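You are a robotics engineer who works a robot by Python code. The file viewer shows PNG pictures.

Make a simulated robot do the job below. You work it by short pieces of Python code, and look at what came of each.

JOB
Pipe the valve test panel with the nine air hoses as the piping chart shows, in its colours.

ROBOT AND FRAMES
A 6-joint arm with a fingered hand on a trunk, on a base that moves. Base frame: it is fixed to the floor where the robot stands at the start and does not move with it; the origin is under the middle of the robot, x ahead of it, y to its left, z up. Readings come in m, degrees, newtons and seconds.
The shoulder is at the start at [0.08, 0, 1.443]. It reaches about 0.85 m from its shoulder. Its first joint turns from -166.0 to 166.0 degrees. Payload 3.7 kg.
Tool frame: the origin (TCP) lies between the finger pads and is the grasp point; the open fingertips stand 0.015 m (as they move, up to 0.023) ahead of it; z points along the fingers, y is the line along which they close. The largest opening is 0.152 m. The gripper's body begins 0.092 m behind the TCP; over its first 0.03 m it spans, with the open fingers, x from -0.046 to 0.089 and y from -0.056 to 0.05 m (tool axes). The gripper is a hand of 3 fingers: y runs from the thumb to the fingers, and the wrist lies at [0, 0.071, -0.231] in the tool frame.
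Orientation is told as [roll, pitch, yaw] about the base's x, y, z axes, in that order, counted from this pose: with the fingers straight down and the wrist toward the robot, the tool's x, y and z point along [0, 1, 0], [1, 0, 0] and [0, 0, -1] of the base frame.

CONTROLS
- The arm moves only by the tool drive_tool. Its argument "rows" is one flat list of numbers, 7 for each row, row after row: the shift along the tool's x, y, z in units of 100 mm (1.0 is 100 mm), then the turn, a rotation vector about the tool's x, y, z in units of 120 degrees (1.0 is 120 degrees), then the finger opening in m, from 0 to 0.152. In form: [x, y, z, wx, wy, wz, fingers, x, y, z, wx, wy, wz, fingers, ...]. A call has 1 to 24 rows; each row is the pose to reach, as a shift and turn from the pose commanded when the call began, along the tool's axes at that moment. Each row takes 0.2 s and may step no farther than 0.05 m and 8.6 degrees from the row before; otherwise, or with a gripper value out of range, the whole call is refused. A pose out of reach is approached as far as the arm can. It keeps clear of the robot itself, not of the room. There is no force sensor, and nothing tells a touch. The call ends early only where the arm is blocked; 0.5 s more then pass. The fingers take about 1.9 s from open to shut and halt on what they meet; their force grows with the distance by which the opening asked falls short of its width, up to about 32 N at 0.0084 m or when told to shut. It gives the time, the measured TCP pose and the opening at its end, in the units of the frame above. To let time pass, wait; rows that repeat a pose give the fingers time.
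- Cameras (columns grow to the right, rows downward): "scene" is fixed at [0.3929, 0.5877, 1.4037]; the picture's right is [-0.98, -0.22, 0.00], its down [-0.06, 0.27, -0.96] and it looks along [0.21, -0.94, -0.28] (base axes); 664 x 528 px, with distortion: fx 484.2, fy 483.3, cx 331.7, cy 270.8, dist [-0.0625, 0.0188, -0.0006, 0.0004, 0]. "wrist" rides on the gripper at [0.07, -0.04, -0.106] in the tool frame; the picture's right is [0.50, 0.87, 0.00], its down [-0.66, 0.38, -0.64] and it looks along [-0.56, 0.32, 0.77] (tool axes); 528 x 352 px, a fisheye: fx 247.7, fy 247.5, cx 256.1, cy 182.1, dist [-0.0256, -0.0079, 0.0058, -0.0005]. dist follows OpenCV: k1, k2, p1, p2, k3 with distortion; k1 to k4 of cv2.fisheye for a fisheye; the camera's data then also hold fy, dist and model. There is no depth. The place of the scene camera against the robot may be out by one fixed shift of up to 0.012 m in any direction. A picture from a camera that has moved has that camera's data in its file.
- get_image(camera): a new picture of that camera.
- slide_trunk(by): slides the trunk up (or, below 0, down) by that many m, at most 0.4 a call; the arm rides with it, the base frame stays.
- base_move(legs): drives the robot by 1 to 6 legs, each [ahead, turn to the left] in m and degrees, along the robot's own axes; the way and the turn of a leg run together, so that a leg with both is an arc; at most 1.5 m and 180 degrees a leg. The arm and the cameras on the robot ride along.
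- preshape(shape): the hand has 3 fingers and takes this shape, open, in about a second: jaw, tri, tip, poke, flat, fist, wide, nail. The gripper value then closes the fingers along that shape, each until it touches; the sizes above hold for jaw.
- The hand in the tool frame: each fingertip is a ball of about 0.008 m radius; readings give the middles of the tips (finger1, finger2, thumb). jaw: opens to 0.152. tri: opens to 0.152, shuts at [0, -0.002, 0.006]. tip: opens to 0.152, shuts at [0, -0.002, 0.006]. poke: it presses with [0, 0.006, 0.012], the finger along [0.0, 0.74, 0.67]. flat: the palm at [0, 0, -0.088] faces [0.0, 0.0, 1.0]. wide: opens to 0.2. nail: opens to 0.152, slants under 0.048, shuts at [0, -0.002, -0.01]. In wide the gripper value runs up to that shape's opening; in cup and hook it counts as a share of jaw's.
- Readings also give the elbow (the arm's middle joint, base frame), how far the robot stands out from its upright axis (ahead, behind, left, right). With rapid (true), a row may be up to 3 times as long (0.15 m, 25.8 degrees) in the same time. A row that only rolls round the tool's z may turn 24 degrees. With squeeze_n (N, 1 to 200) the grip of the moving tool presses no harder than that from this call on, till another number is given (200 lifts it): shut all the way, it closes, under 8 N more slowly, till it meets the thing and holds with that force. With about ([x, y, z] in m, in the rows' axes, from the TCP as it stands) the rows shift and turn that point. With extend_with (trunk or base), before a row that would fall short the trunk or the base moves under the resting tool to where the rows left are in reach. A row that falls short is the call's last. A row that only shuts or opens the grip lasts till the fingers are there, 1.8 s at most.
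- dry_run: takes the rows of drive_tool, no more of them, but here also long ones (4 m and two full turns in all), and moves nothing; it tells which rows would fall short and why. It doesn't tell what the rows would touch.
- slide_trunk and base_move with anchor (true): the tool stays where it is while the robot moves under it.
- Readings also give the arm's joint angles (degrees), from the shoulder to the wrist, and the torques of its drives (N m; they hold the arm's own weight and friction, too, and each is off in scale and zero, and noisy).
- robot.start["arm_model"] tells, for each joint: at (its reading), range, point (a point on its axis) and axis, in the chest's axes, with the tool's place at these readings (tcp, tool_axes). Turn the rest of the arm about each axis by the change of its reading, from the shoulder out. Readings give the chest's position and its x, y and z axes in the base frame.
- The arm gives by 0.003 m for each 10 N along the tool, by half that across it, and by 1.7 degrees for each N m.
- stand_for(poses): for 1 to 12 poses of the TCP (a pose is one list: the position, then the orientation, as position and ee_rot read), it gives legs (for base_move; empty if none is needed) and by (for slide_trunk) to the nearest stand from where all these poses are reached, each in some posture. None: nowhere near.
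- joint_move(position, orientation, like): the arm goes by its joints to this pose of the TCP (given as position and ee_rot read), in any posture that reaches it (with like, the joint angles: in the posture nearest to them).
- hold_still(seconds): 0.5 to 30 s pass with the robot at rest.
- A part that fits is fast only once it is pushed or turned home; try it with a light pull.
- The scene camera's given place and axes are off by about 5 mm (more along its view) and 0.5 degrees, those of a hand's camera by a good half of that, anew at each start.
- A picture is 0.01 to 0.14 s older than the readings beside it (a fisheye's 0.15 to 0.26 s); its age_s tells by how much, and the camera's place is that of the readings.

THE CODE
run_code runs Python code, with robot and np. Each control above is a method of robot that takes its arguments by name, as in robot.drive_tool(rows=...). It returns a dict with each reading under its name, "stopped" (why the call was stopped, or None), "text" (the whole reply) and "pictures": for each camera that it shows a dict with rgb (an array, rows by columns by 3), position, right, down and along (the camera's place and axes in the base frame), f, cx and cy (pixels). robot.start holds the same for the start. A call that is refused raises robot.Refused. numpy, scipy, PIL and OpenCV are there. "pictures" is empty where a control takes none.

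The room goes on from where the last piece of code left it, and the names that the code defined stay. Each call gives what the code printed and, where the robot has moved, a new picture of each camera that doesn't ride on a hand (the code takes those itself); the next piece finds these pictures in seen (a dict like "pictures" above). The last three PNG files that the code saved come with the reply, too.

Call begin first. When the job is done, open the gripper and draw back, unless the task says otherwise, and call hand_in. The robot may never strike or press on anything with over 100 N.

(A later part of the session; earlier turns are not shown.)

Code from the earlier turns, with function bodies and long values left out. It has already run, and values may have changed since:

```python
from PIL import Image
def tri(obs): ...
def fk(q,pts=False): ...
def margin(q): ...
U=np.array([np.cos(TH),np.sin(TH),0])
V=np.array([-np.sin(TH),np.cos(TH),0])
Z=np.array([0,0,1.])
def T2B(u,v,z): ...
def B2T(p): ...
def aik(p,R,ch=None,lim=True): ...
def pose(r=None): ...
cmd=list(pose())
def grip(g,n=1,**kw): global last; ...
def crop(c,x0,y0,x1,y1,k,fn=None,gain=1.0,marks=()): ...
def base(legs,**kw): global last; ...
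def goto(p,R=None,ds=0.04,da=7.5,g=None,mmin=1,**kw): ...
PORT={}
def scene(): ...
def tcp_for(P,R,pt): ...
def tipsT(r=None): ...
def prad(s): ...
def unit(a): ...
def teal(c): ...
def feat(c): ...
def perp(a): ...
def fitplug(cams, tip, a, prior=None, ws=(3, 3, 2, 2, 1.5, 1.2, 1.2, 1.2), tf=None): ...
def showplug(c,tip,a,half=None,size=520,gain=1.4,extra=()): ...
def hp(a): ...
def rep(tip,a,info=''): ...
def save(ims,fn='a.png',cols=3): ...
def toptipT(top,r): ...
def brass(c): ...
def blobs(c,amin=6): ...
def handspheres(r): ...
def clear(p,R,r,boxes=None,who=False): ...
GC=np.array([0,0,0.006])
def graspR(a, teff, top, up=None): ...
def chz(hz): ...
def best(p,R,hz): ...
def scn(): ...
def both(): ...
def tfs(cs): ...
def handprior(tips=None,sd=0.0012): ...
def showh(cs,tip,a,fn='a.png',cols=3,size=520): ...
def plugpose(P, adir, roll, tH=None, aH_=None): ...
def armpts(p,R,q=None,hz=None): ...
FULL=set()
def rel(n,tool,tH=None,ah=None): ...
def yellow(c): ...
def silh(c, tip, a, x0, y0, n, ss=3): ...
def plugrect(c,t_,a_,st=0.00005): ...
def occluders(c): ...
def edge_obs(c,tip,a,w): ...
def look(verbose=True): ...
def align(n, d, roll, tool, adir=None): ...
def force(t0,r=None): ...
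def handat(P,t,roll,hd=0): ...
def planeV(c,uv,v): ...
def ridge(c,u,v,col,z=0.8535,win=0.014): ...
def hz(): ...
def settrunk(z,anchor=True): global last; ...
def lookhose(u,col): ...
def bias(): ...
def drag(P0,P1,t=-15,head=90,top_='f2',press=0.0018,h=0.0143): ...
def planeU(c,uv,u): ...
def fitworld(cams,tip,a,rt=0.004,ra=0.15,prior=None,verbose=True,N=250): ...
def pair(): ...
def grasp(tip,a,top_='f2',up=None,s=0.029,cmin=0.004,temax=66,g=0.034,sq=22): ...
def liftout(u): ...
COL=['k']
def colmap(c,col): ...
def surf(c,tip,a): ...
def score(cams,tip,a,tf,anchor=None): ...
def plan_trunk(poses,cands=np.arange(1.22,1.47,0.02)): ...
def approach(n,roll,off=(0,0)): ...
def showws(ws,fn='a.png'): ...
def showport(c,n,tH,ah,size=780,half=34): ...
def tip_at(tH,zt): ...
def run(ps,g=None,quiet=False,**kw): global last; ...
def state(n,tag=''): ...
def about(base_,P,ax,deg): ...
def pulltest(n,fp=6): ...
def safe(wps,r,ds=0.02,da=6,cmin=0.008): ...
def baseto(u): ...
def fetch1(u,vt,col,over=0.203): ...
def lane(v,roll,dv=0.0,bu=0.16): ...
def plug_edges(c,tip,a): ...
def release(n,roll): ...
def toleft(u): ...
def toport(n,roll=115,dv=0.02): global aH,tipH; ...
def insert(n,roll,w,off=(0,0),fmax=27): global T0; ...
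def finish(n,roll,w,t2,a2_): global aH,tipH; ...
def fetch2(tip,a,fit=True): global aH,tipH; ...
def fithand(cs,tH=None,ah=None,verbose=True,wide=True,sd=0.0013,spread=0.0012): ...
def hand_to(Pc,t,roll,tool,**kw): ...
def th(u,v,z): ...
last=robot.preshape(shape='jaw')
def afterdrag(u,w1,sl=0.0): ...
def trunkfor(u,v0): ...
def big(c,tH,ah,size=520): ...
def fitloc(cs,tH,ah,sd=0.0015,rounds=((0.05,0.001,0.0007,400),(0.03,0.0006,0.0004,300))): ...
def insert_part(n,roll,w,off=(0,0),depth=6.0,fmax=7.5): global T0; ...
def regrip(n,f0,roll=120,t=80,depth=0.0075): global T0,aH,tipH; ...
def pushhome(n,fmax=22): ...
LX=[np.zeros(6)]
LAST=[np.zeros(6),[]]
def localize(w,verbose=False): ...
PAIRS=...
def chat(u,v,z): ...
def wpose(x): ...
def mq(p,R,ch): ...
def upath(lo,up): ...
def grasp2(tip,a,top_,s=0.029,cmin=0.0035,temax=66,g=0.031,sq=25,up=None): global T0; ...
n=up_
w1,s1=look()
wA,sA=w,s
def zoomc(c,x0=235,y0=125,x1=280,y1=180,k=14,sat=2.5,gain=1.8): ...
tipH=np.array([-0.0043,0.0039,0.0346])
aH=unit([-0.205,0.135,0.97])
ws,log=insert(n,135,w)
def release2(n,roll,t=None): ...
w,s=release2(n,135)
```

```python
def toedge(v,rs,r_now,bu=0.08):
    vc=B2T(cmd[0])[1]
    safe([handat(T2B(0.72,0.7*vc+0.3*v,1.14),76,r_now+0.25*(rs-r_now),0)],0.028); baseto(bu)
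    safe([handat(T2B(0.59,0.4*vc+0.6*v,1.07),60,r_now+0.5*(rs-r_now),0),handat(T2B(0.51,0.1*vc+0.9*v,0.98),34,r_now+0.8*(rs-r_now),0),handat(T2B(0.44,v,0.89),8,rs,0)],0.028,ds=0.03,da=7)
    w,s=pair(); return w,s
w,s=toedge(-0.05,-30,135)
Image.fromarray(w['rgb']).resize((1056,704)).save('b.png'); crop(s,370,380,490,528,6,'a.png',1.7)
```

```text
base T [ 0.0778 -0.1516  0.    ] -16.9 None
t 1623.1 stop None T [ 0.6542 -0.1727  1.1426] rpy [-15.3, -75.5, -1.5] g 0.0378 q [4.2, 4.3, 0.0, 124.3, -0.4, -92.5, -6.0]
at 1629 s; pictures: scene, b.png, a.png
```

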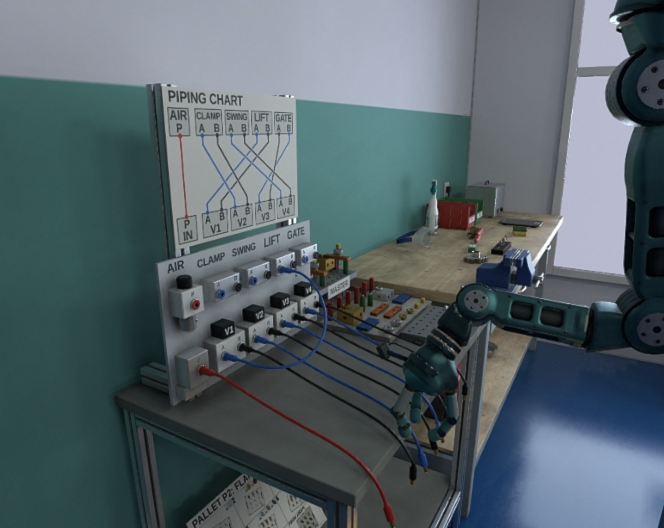

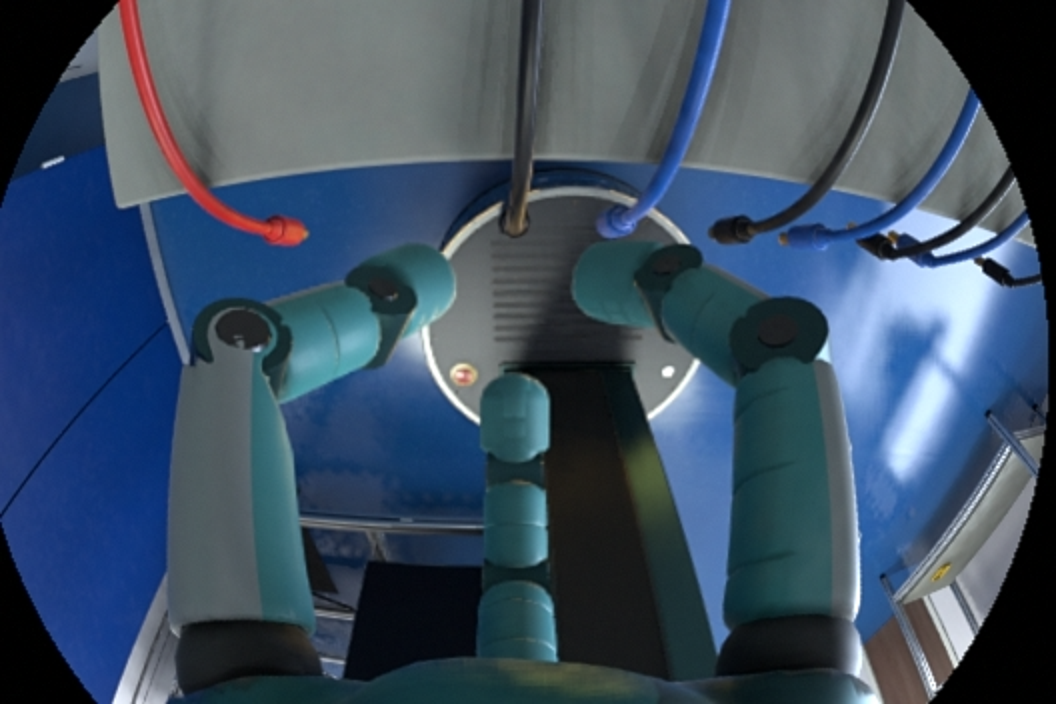

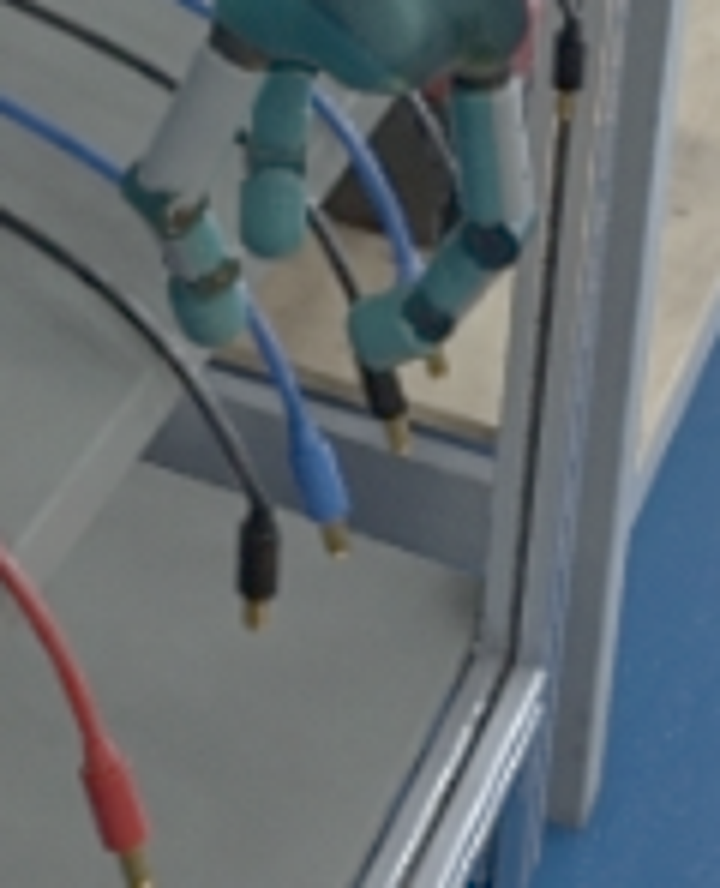

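```python
def fithang(obs,cams,col,slope=70,top_='f2'):
    c0,e=tri(obs); print('sleeve',B2T(c0),e)
    COL[0]=col; a0=unit(-U*np.cos(np.radians(slope))-Z*np.sin(np.radians(slope)))
    tip,a=fitworld(cams,c0+0.025*a0,a0,rt=0.004,N=700,prior=lambda t,a:(t-0.025*a-c0)/0.004)
    save([showplug(c,tip,a) for c in cams])
    for te in(52,58,64,70):
        R=graspR(a,te,top_,-U); p=tcp_for(tip-0.029*a,R,GC); print(te,clear(p,R,0.0235,who=True),best(p,R,hz()))
    return tip,a
tip,a=fithang([(s,(370+258/6-0.5,380+560/6-0.5)),(w,(257,108))],[w,s],'k',88)
```

```text
sleeve [ 0.4438 -0.0522  0.7884] [0.01, 0.03]
   fit 96.4 [ 0.4442 -0.0539  0.7637] (-80.7, -86.6) {'n': [72, 85], 'rms': 0.5334804020370822}
   fit 96.3 [ 0.4441 -0.0539  0.7637] (-82.3, -86.6) {'n': [71, 86], 'rms': 0.5314359559695622}
   fit 96.2 [ 0.444  -0.0537  0.7639] (-90.0, -87.0) {'n': [71, 86], 'rms': 0.5367935912034439}
52 (np.float64(0.01351943908003885), 0, 6) [-22, -19, 75, 123, -15, 11]
58 (np.float64(0.012302087550870281), 0, 6) [-19, -19, 80, 81, -15, 55]
64 (np.float64(0.010493015259862811), 0, 8) [-17, -18, 83, 56, -22, 82]
70 (np.float64(0.008411108011160956), 0, 9) [-15, -16, 85, 45, -29, 96]
at 1629 s; pictures: a.png
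```

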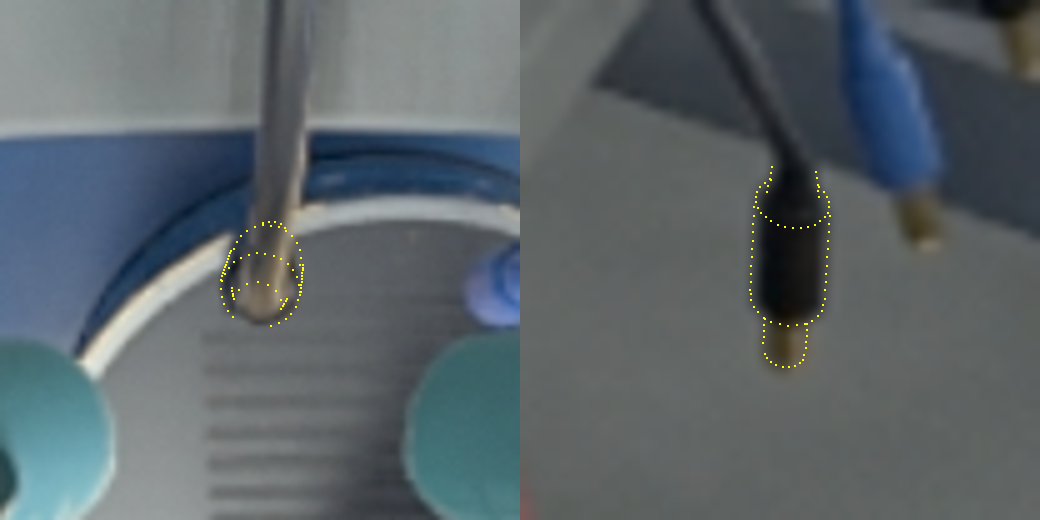

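```python
lo,up_,col=PAIRS[1]
ws=grasp2(tip,a,'f2',temax=72,s=0.028)
goto(cmd[0]+0.05*Z,ds=0.008,quiet=True); w,s=pair(); print(last['grip_width'],tipsT().round(1).tolist())
```

```text
teff 72 clear 0.0077 [-15, -15, 85, 42, -32, 99]
!! stop None dp 0.0695659859555343 dr 3.596061201053986
clock: 1631.3
position: [0.381, -0.1717, 0.8695]
ee_rot: [14.3, 5.4, -136.1]
grip_width: 0.0296
shape: jaw
fingertips: [[0.0208, 0.0126, 0.0059], [-0.0206, 0.0107, 0.0059], [-0.0001, -0.0239, 0.0057]]
joint angles: [-15.3, -21.6, 0.0, 107.7, 30.5, -47.2, 116.9]
joint torques: [-1.56, -0.43, 0.12, 5.71, 0.36, 0.58, -0.08]
elbow: [0.0162, -0.1888, 1.1367]
out of reach, approached as far as the arm can: row 3 (row 3: the arm would meet the robot's body; short by 0.004 m and 1.0 degrees)
joints allow a turn about the tool's z of: [0.0, -110.0]
trunk travel left (down, up): [-0.829, 0.011]
robot x, y, heading: [0.0294, -0.1679, -16.9]
stands out: [0.409, 0.268, 0.304, 0.304]
chest position: [0.03
Traceback (most recent call last):
  File "code153", line 2, in <module>
    ws=grasp2(tip,a,'f2',temax=72,s=0.028)
  File "code144", line 9, in grasp2
    safe([(p+0.04*n_+0.06*Z,R),(p+0.033*n_+0.02*Z,R),(p+0.022*n_+0.003*Z,R)],0.008+g/2,ds=0.015,cmin=0.004)
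    ~~~~^^^^^^^^^^^^^^^^^^^^^^^^^^^^^^^^^^^^^^^^^^^^^^^^^^^^^^^^^^^^^^^^^^^^^^^^^^^^^^^^^^^^^^^^^^^^^^^^^^^
  File "code78", line 7, in safe
    return run(ps,quiet=True)
  File "code74", line 18, in run
    raise RuntimeError('move fell short')
RuntimeError: move fell short
at 1631 s; pictures: scene
```

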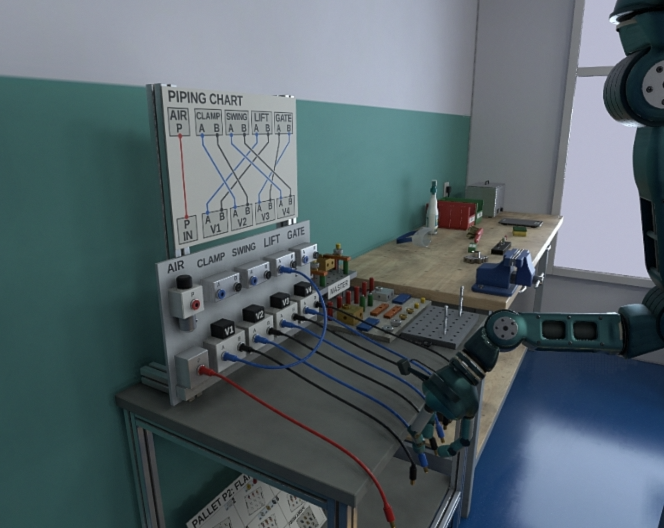

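```python
cmd[0],cmd[1]=pose()
_m0=margin
def margin(q): return min(_m0(q),(q[1]+19.0)*2)
baseto(0.015)
R=graspR(a,72,'f2',-U); p=tcp_for(tip-0.028*a,R,GC); n_=unit(-U-a*(a@-U))
for pp in(p+0.04*n_+0.06*Z,p+0.033*n_+0.02*Z,p): print(best(pp,R,hz()))
safe([handat(T2B(0.44,-0.05,0.89),8,-30,0)],0.024); w,s=pair()
tip2,a2=fitworld([w,s],tip,a,rt=0.003,N=400); save([showplug(c,tip2,a2) for c in(w,s)])
```

```text
base T [ 0.0148 -0.1496  0.    ] -16.9 None
t 1633.1 stop None T [ 0.3508 -0.052   0.8705] rpy [14.3, 5.4, -136.1] g 0.0296 q [-15.3, -21.7, 0.0, 107.7, 30.6, -47.2, 116.9]
[-14, -15, 99, -148, 44, -68]
[-13, -12, 87, -142, 37, -77]
[-11, -5, 76, 44, -35, 96]
   fit 88.0 [ 0.4435 -0.0546  0.7638] (-94.1, -84.1) {'n': [60, 89], 'rms': 0.49375004717110227}
   fit 87.1 [ 0.4423 -0.0525  0.7655] (-162.3, -84.5) {'n': [61, 78], 'rms': 0.5084342198805047}
   fit 86.4 [ 0.4422 -0.0525  0.7657] (-162.5, -84.3) {'n': [62, 75], 'rms': 0.49056273101829534}
at 1636 s; pictures: scene, a.png
```

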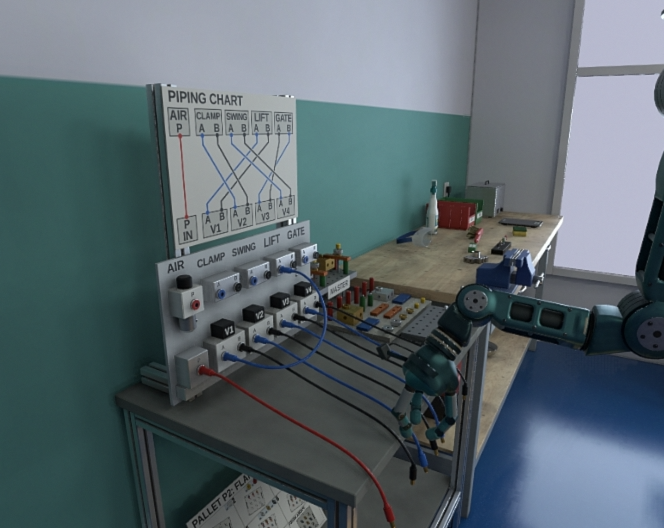

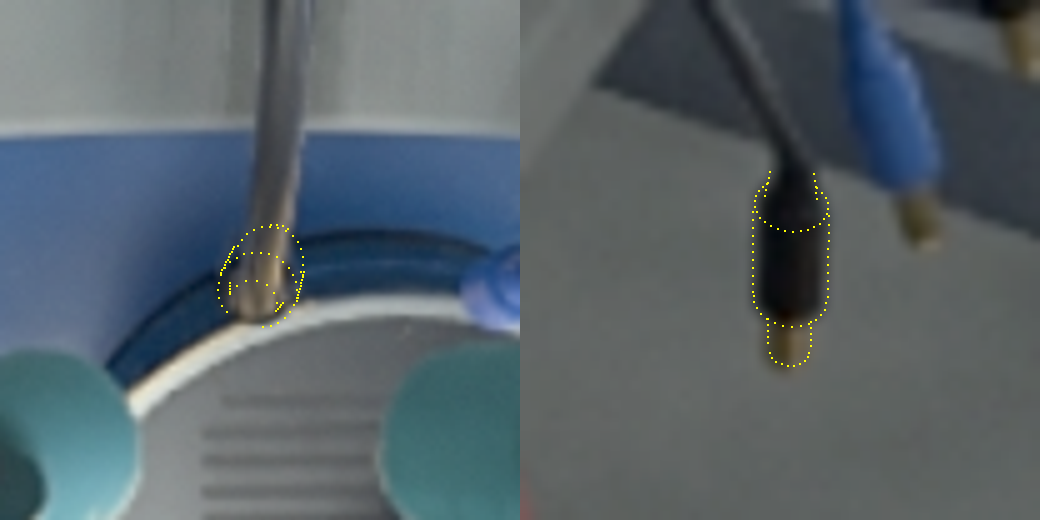

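```python
tip=T2B(0.4440,-0.0530,0.7636); a=unit(-Z-0.02*V)
ws=grasp2(tip,a,'f2',temax=72,s=0.028)
goto(cmd[0]+0.05*Z,ds=0.008,quiet=True); w,s=pair(); print(last['grip_width'],tipsT().round(1).tolist())
```

```text
Traceback (most recent call last):
  File "code155", line 2, in <module>
    ws=grasp2(tip,a,'f2',temax=72,s=0.028)
  File "code144", line 7, in grasp2
    print('teff',te,'clear',round(clear(p,R,0.008+g/2),4),best(p,R,hz()))
                                                          ~~~~^^^^^^^^^^
  File "code40", line 4, in best
    s=aik(p,R,chz(hz));
  File "code6", line 23, in aik
    q=np.degrees([j1,j2,0,j3,j4,j5,j6]); q[3]+=2
ValueError: setting an array element with a sequence. The requested array has an inhomogeneous shape after 1 dimensions. The detected shape was (7,) + inhomogeneous part.
at 1636 s; pictures: none, as the robot has not moved
```

```python
_pp,_RR,_PP,_AA=fk(np.array([0,0,0,2,0,0,0.]),True); _e2=_PP[4]-_PP[2]; a2=np.arctan2(_e2[0],-_e2[2])
q_=min(aik(*pose()),key=lambda q:q[5]); print(q_.round(1),last['joint angles'])
assert np.abs(q_-np.array(last['joint angles'])).max()<1.5
ws=grasp2(tip,a,'f2',temax=72,s=0.028)
goto(cmd[0]+0.05*Z,ds=0.008,quiet=True); w,s=pair(); print(last['grip_width'],tipsT().round(1).tolist())
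```

```text
[ -7.7  -4.    0.  100.   32.6 -65.  119.9] [-7.4, -3.7, 0.0, 99.9, 32.9, -65.4, 119.6]
teff 72 clear 0.0075 [-9, -5, 76, 48, -37, 93]
at [-1.1 -1.4 -1.1] F [ 0.8  0.4 -0.4]
g 0.0093 [[12.7, 6.5, 5.7], [-9.7, 5.2, 4.5], [-0.4, -10.4, 4.7]]
0.0095 [[12.7, 6.5, 5.7], [-9.7, 5.2, 4.5], [-0.4, -10.4, 4.7]]
at 1647 s; pictures: scene, a.png
```

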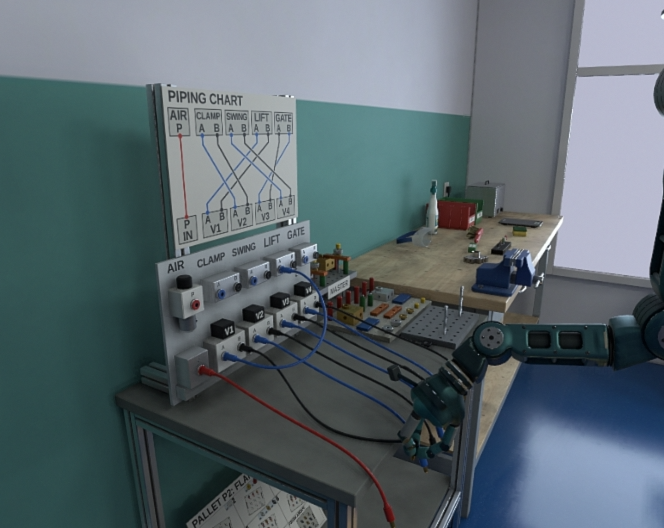

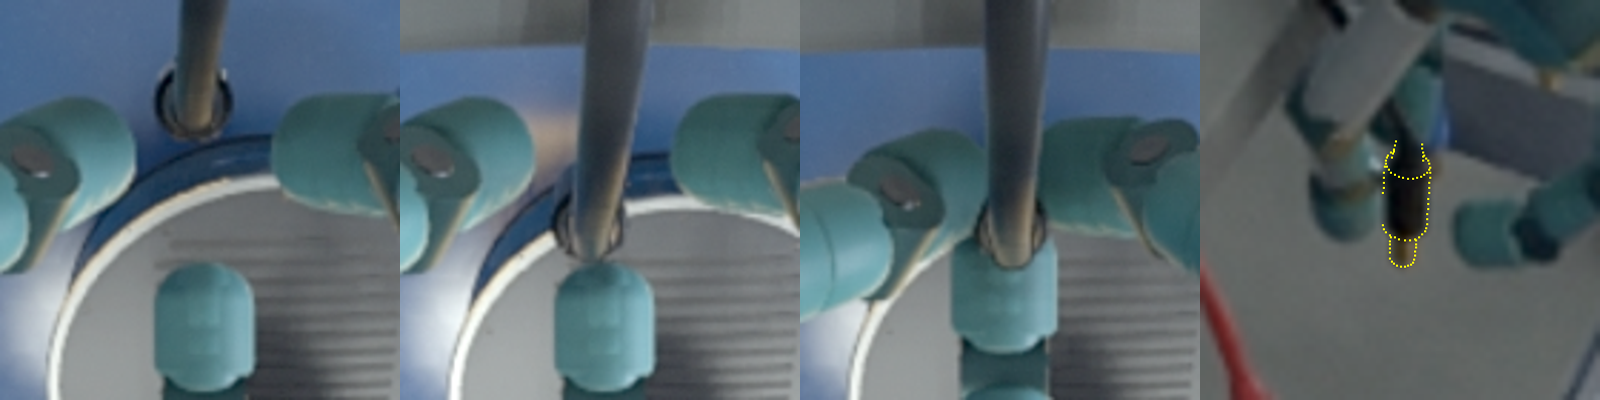

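```python
def carry(lo,up,wp=None,t1=20):
    if wp is None:
        wp=upath(lo,up); wp[1]=(0.47,wp[1][1],0.90,0,t1,wp[1][5]); x=wp[4]; wp[4]=(0.69,0.3*x[1]+0.7*(PORT[up]@V),1.105)+x[3:]
    safe([wpose(x) for x in wp[1:4]],0.013,ds=0.012,da=5); w1,s1=pair()
    safe([wpose(x) for x in wp[4:5]],0.013,ds=0.012,da=5); w2,s2=pair(); print(last['grip_width'],tipsT().round(1).tolist())
    save([np.array(crop(x,170,220,490,460,3,None,1.5)) for x in(s1,s2)],'b.png')
    b=last['robot x, y, heading']; d=0.14-B2T([b[0],b[1],0])[0]; p0=cmd[0].copy(); base([[float(d),0]],anchor=True); print('drift',B2T(cmd[0]-p0)*1000)
def atport(n,r1,r2,a0):
    global tipH,aH
    a0=unit(a0); tipH=GC+0.028*a0; aH=a0
    safe([plugpose(PORT[n]-0.05*U+0.015*Z,U,r1),plugpose(PORT[n]-0.024*U+0.003*Z,U,r2)],0.013,ds=0.012,da=5); w,s=look()
    LX[0]=LAST[0]; tipH,aH=fithand([w,s]); print(rel(n,w['tool'])); print(last['grip_width'],tipsT().round(1).tolist())
    save([showport(c,n,tipH,aH,560) for c in(w,s)]+[np.array(Image.fromarray(zoomc(w,230,125,285,180,10,2.0)).resize((560,560)))])
    return w,s
n=up_; carry(lo,up_); w,s=atport(n,125,140,[-0.12,0.07,1])
```

```text
0.0086 [[12.7, 6.5, 5.7], [-9.7, 5.2, 4.5], [-0.4, -10.4, 4.7]]
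base T [ 0.1463 -0.1486  0.    ] -16.9 None
t 1662.0 stop None T [ 0.6826 -0.2629  1.1061] rpy [-17.3, -74.2, 0.4] g 0.0086 q [23.1, 0.3, 0.0, 121.3, 9.8, -87.7, -22.7]
drift [-1.6409 -1.4869 -0.4529]
   loc ['GATEA', 'CLAMPA'] [-1.06 -0.91 -0.46] [ 0.06 -0.01  0.02] res 0.05
   fit 67.8 [-1.2  4.5 31.3] [-0.171  0.147  0.974] {'n': [30, 63], 'rms': 0.5358666311783225}
   fit 67.4 [-3.   1.9 32.3] [-0.217  0.051  0.975] {'n': [31, 60], 'rms': 0.5299152747778167}
(array([-26.41,   2.53,   2.55]), (-0.6, 4.7))
0.0086 [[12.7, 6.5, 5.7], [-8.1, 4.4, 4.6], [-0.4, -10.4, 4.7]]
at 1666 s; pictures: scene, b.png, a.png
```

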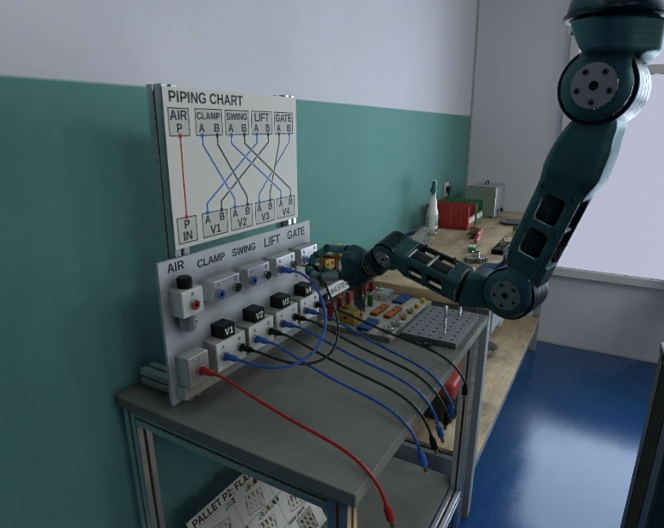

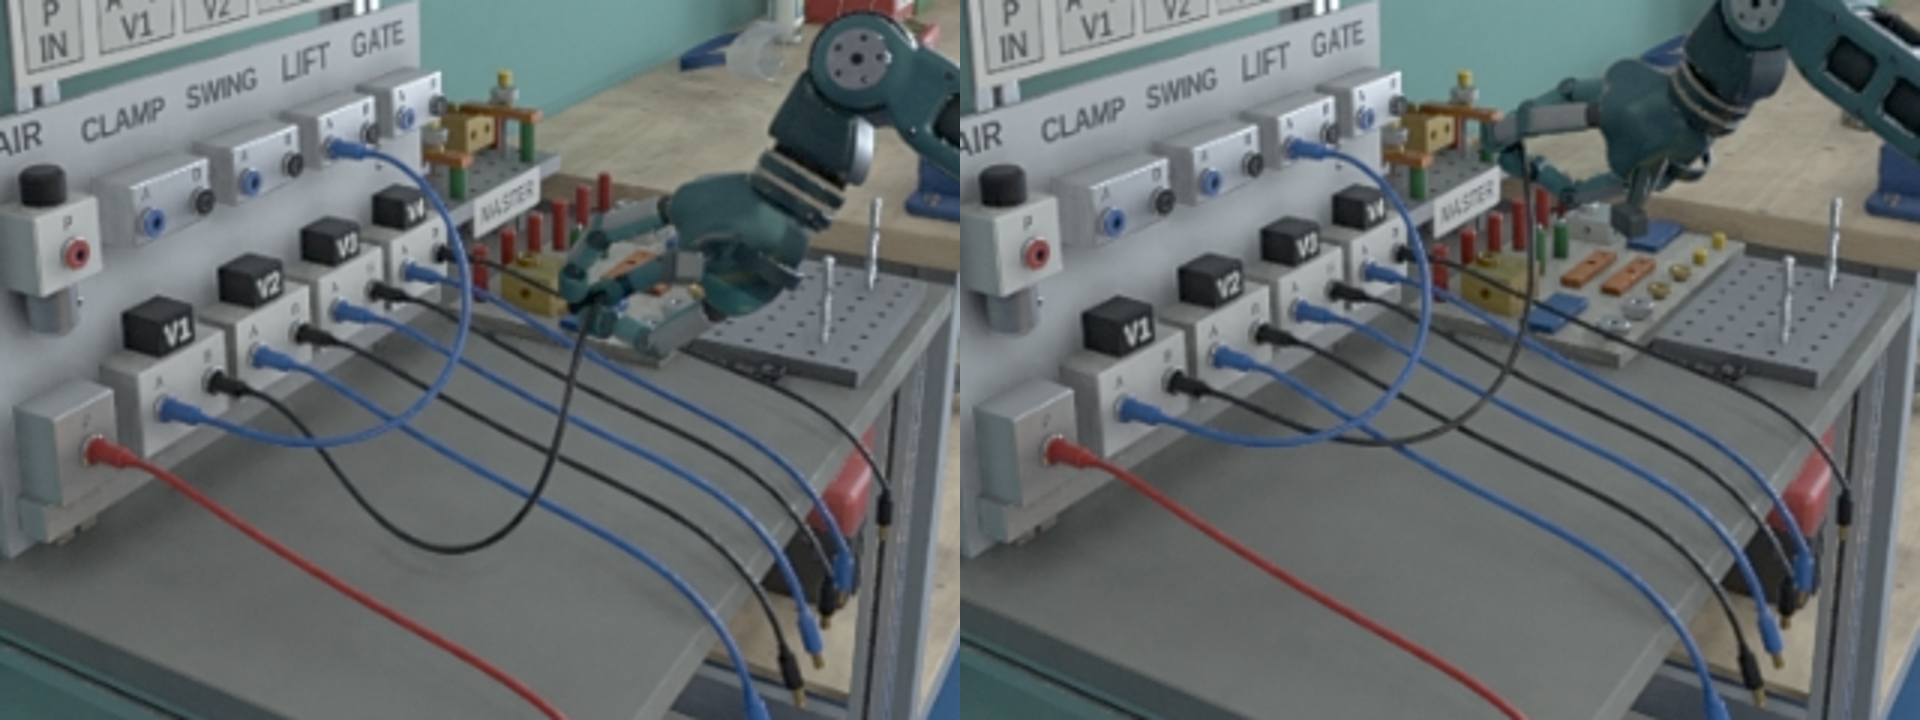

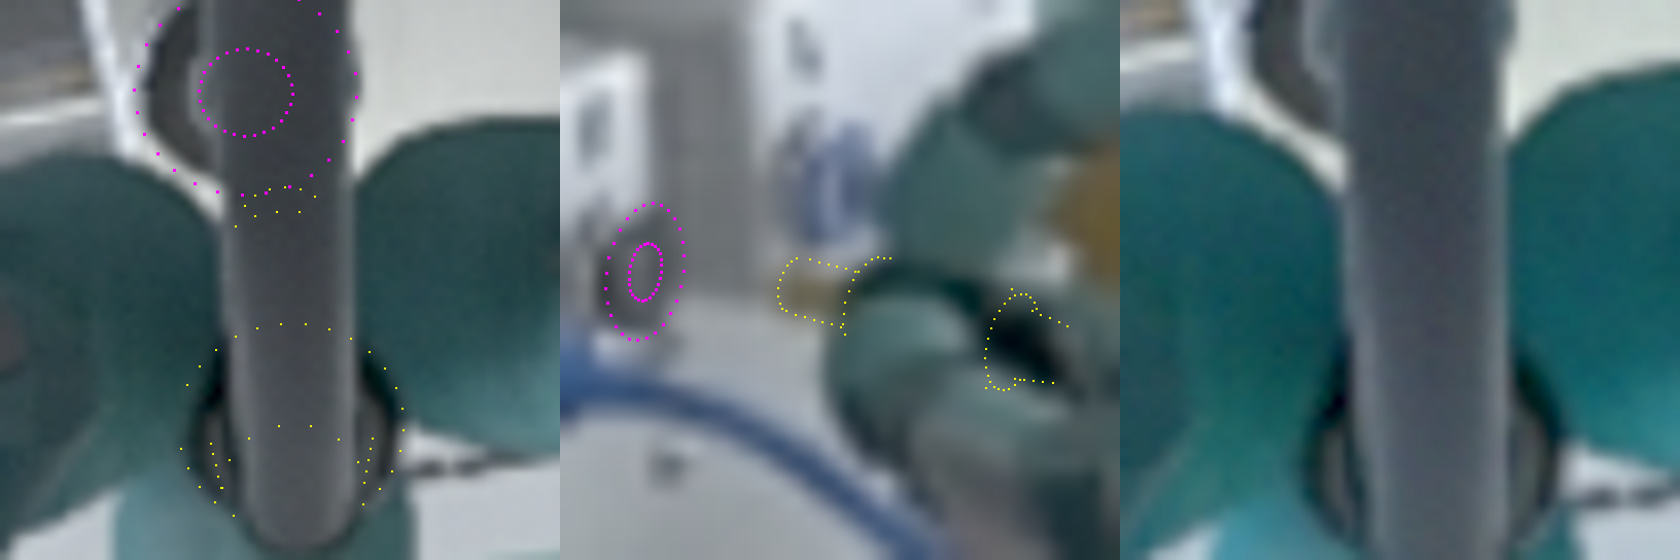

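```python
wA,sA=w,s
tipH=np.array([-0.002,0.003,0.032]); aH=unit([-0.15,0.09,1])
safe([plugpose(PORT[n]-0.022*U+0.002*Z,U,168)],0.013,ds=0.012,da=5); w,s=look(); LX[0]=LAST[0]
t2,a2_=fithand([w,s,sA]); print(rel(n,w['tool'],t2,a2_)); print(last['grip_width'],tipsT().round(1).tolist())
save([showport(c,n,t2,a2_,560) for c in(w,s)]+[np.array(Image.fromarray(zoomc(w,230,125,285,180,10,2.0)).resize((560,560)))])
```

```text
loc ['GATEB', 'GATEA', 'SWINGA'] [-0.02 -0.6  -0.58] [ 0.12 -0.02  0.05] res 0.07
   fit 147.0 [-0.7  2.3 32.7] [-0.144  0.057  0.988] {'n': [46, 60, 61], 'rms': 0.5288090348729542}
   fit 145.5 [-0.7  2.2 32.6] [-0.146  0.054  0.988] {'n': [45, 60, 61], 'rms': 0.534047431693886}
(array([-21.65,  -0.53,   0.03]), (-1.5, -0.5))
0.0086 [[12.7, 6.5, 5.7], [-8.1, 4.4, 4.6], [-0.4, -10.4, 4.7]]
at 1669 s; pictures: scene, a.png
```

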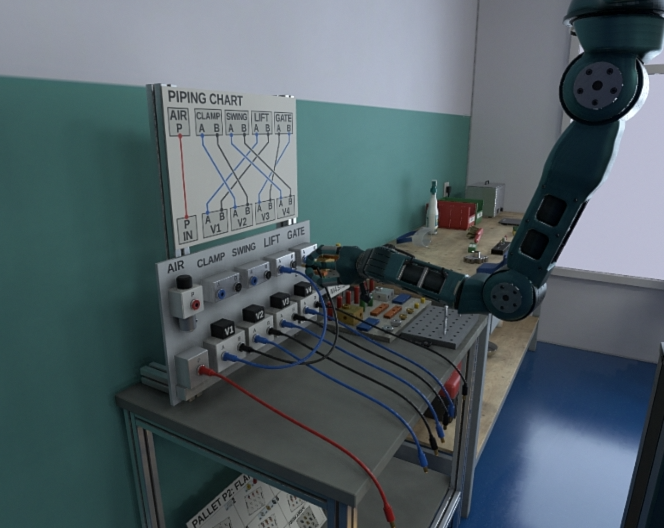

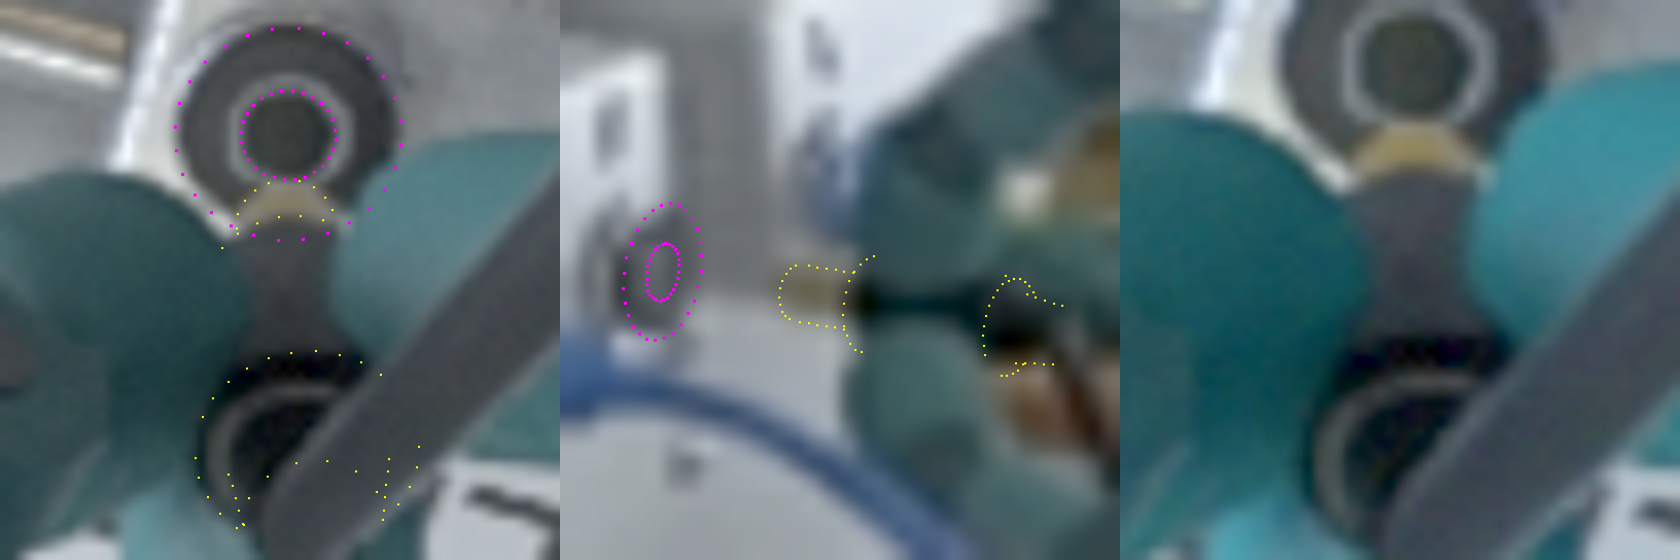

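```python
tipH,aH=t2,a2_
print(clear(*plugpose(PORT[n]+0.013*U,U,165),0.013,who=True),best(*plugpose(PORT[n]+0.03*U,U,165),hz()))
ws,log=insert(n,165,w); showws(ws); print(tipsT().round(1).tolist())
if log[-1][0]>11 and log[-1][1]>18 and pulltest(n): w,s=release2(n,165)
```

```text
(np.float64(0.008585592637144765), 3, 21) [8, 20, 74, -58, -39, -23]
at -4 (array([-4.23, -0.69, -0.78]), (0.1, -0.2))
[(0.5, 2), (1.8, 5), (2.4, 5), (3.3, 7), (5.9, 7), (7.0, 8), (7.8, 12), (8.3, 12), (9.3, 15), (12.8, 15), (13.3, 15), (13.6, 19), (13.8, 22)] last [13.83 -0.58 -0.54] [22.2 -1.8 -1.4] 0.0099
[[12.7, 6.5, 5.7], [-7.6, 4.4, 5.0], [0.5, -9.6, 4.3]]
   rest [13.09 -0.4  -0.38] (0.1, -0.3) F [ 6.  -0.6  1.1] 0.0095
   pull [13.08 -0.32 -0.35] (0.1, -0.1) F [ 3.5  0.4 -0.6] 0.0095
   pull [12.86 -0.23 -0.41] (0.1, -0.0) F [-0.9  0.8 -0.4] 0.0094
   pull [12.5  -0.08 -0.31] (0.0, -0.0) F [-3.6  1.3 -0.3] 0.0094
   pull [12.5  -0.02 -0.19] (0.2, -0.1) F [-5.2  0.4 -0.4] 0.0096
   pull [10.64  0.19 -0.24] (0.1, -0.0) F [-7.2  1.1  0.1] 0.0096
HOLDS
at 1705 s; pictures: scene, a.png, c.png, b.png
```

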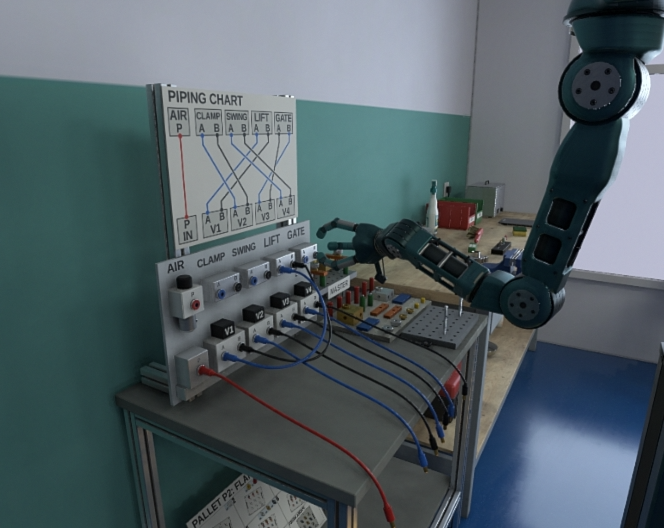

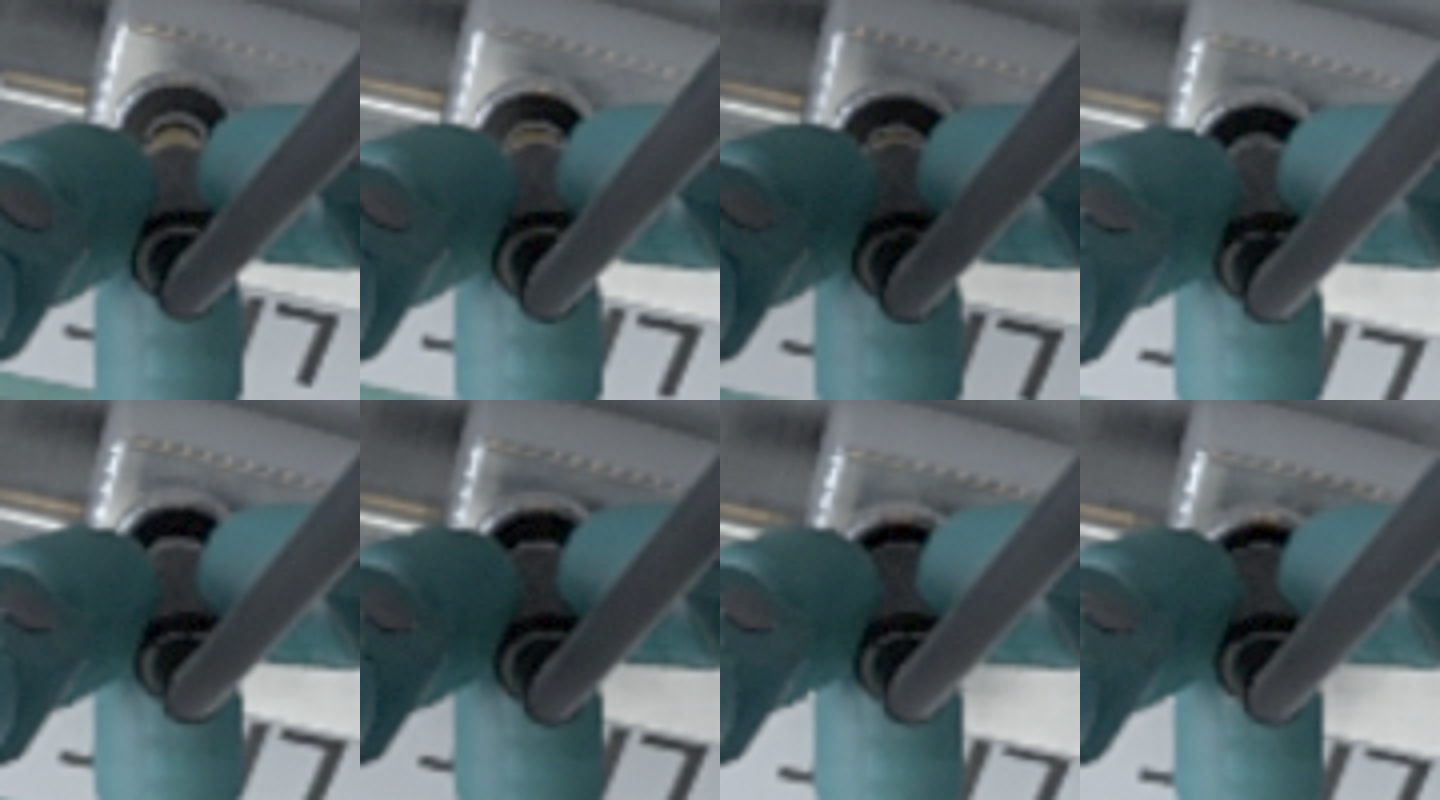

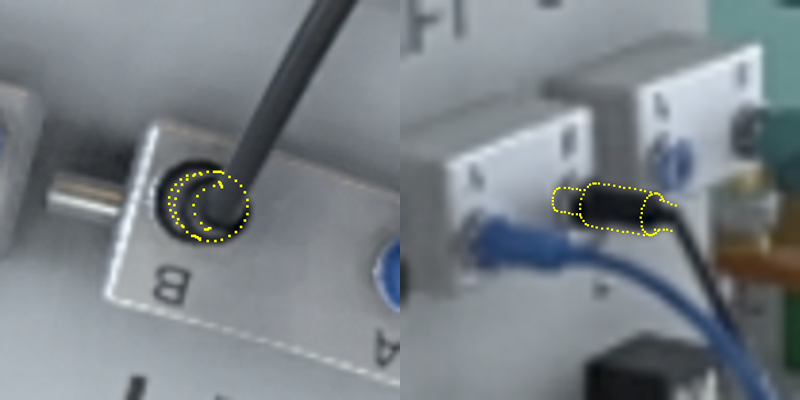

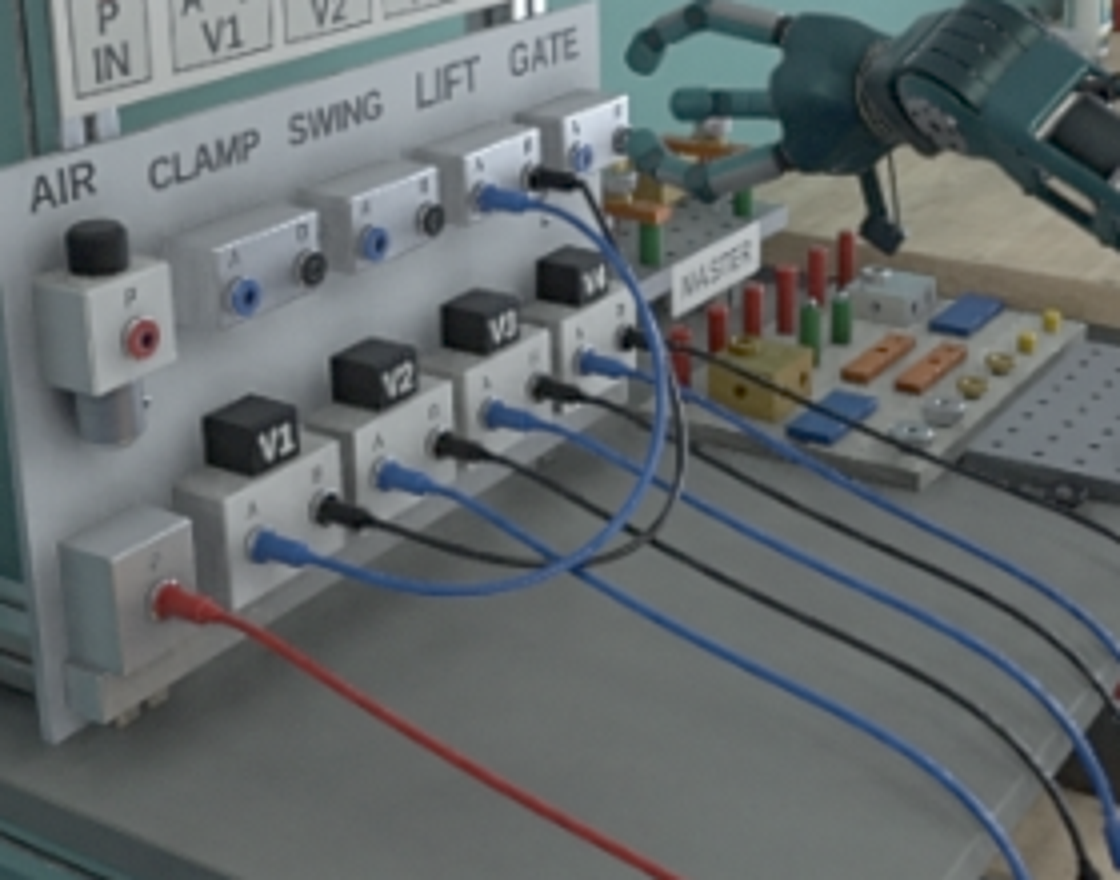

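```python
P=PORT['LIFTB']
safe([handat(P-0.085*U+0.08*Z,68,120),handat(P-0.08*U+0.075*Z+0.0*V,60,60)],0.027); w,s=look()
def depth(c,n,col,show=True):
    COL[0]=col; P=PORT[n]; tf=[(np.eye(3),np.zeros(3))]; ds=np.arange(0.004,0.0161,0.0005)
    sc=[score([c],P+d*U,U,tf,P+0.012*U) for d in ds]; return round(ds[int(np.argmax(sc))]*1000,1),round(max(sc),1)
print(depth(w,'LIFTA','b'),depth(w,'LIFTB','k'))
save([showplug(w,PORT[k]+0.013*U,U,size=700,half=35,gain=1.6) for k in('LIFTA','LIFTB')])
```

```text
loc [] [0. 0. 0.] [0. 0. 0.] res 0
(np.float64(15.5), np.float64(66.3)) (np.float64(14.5), np.float64(63.0))
at 1711 s; pictures: scene, a.png
```

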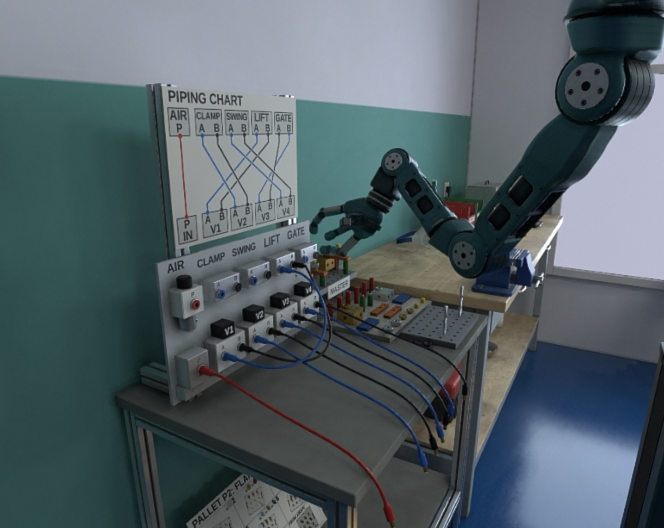

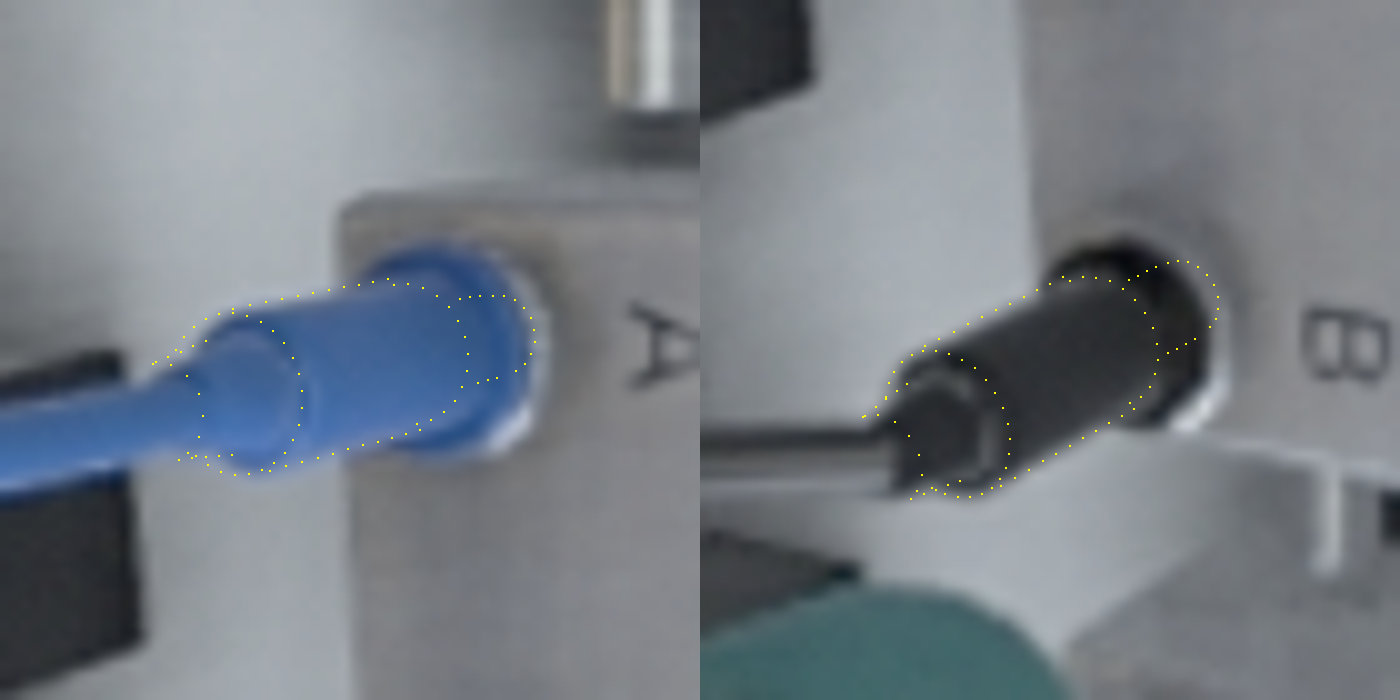

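```python
def toedge(v,rs,r_now,bu=0.02,z=0.89):
    vc=B2T(cmd[0])[1]
    safe([handat(T2B(0.745,0.7*vc+0.3*v,1.15),74,r_now+0.25*(rs-r_now),0)],0.028); baseto(bu)
    safe([handat(T2B(0.58,0.4*vc+0.6*v,1.07),60,r_now+0.5*(rs-r_now),0),handat(T2B(0.51,0.1*vc+0.9*v,0.98),34,r_now+0.8*(rs-r_now),0),handat(T2B(0.44,v,z),8,rs,0)],0.028,ds=0.03,da=7)
    w,s=pair(); return w,s
s0=scene(); crop(s0,390,330,490,480,7,'a.png',1.7)
w,s=toedge(-0.25,-30,60)
Image.fromarray(w['rgb']).resize((1056,704)).save('b.png')
```

```text
base T [ 0.0121 -0.1482  0.    ] -16.7 None
t 1714.2 stop None T [ 0.6108 -0.2692  1.1507] rpy [69.7, -35.6, -95.2] g 0.0376 q [30.0, 13.8, 0.0, 109.0, 48.9, -94.2, 19.0]
at 1719 s; pictures: scene, a.png, b.png
```

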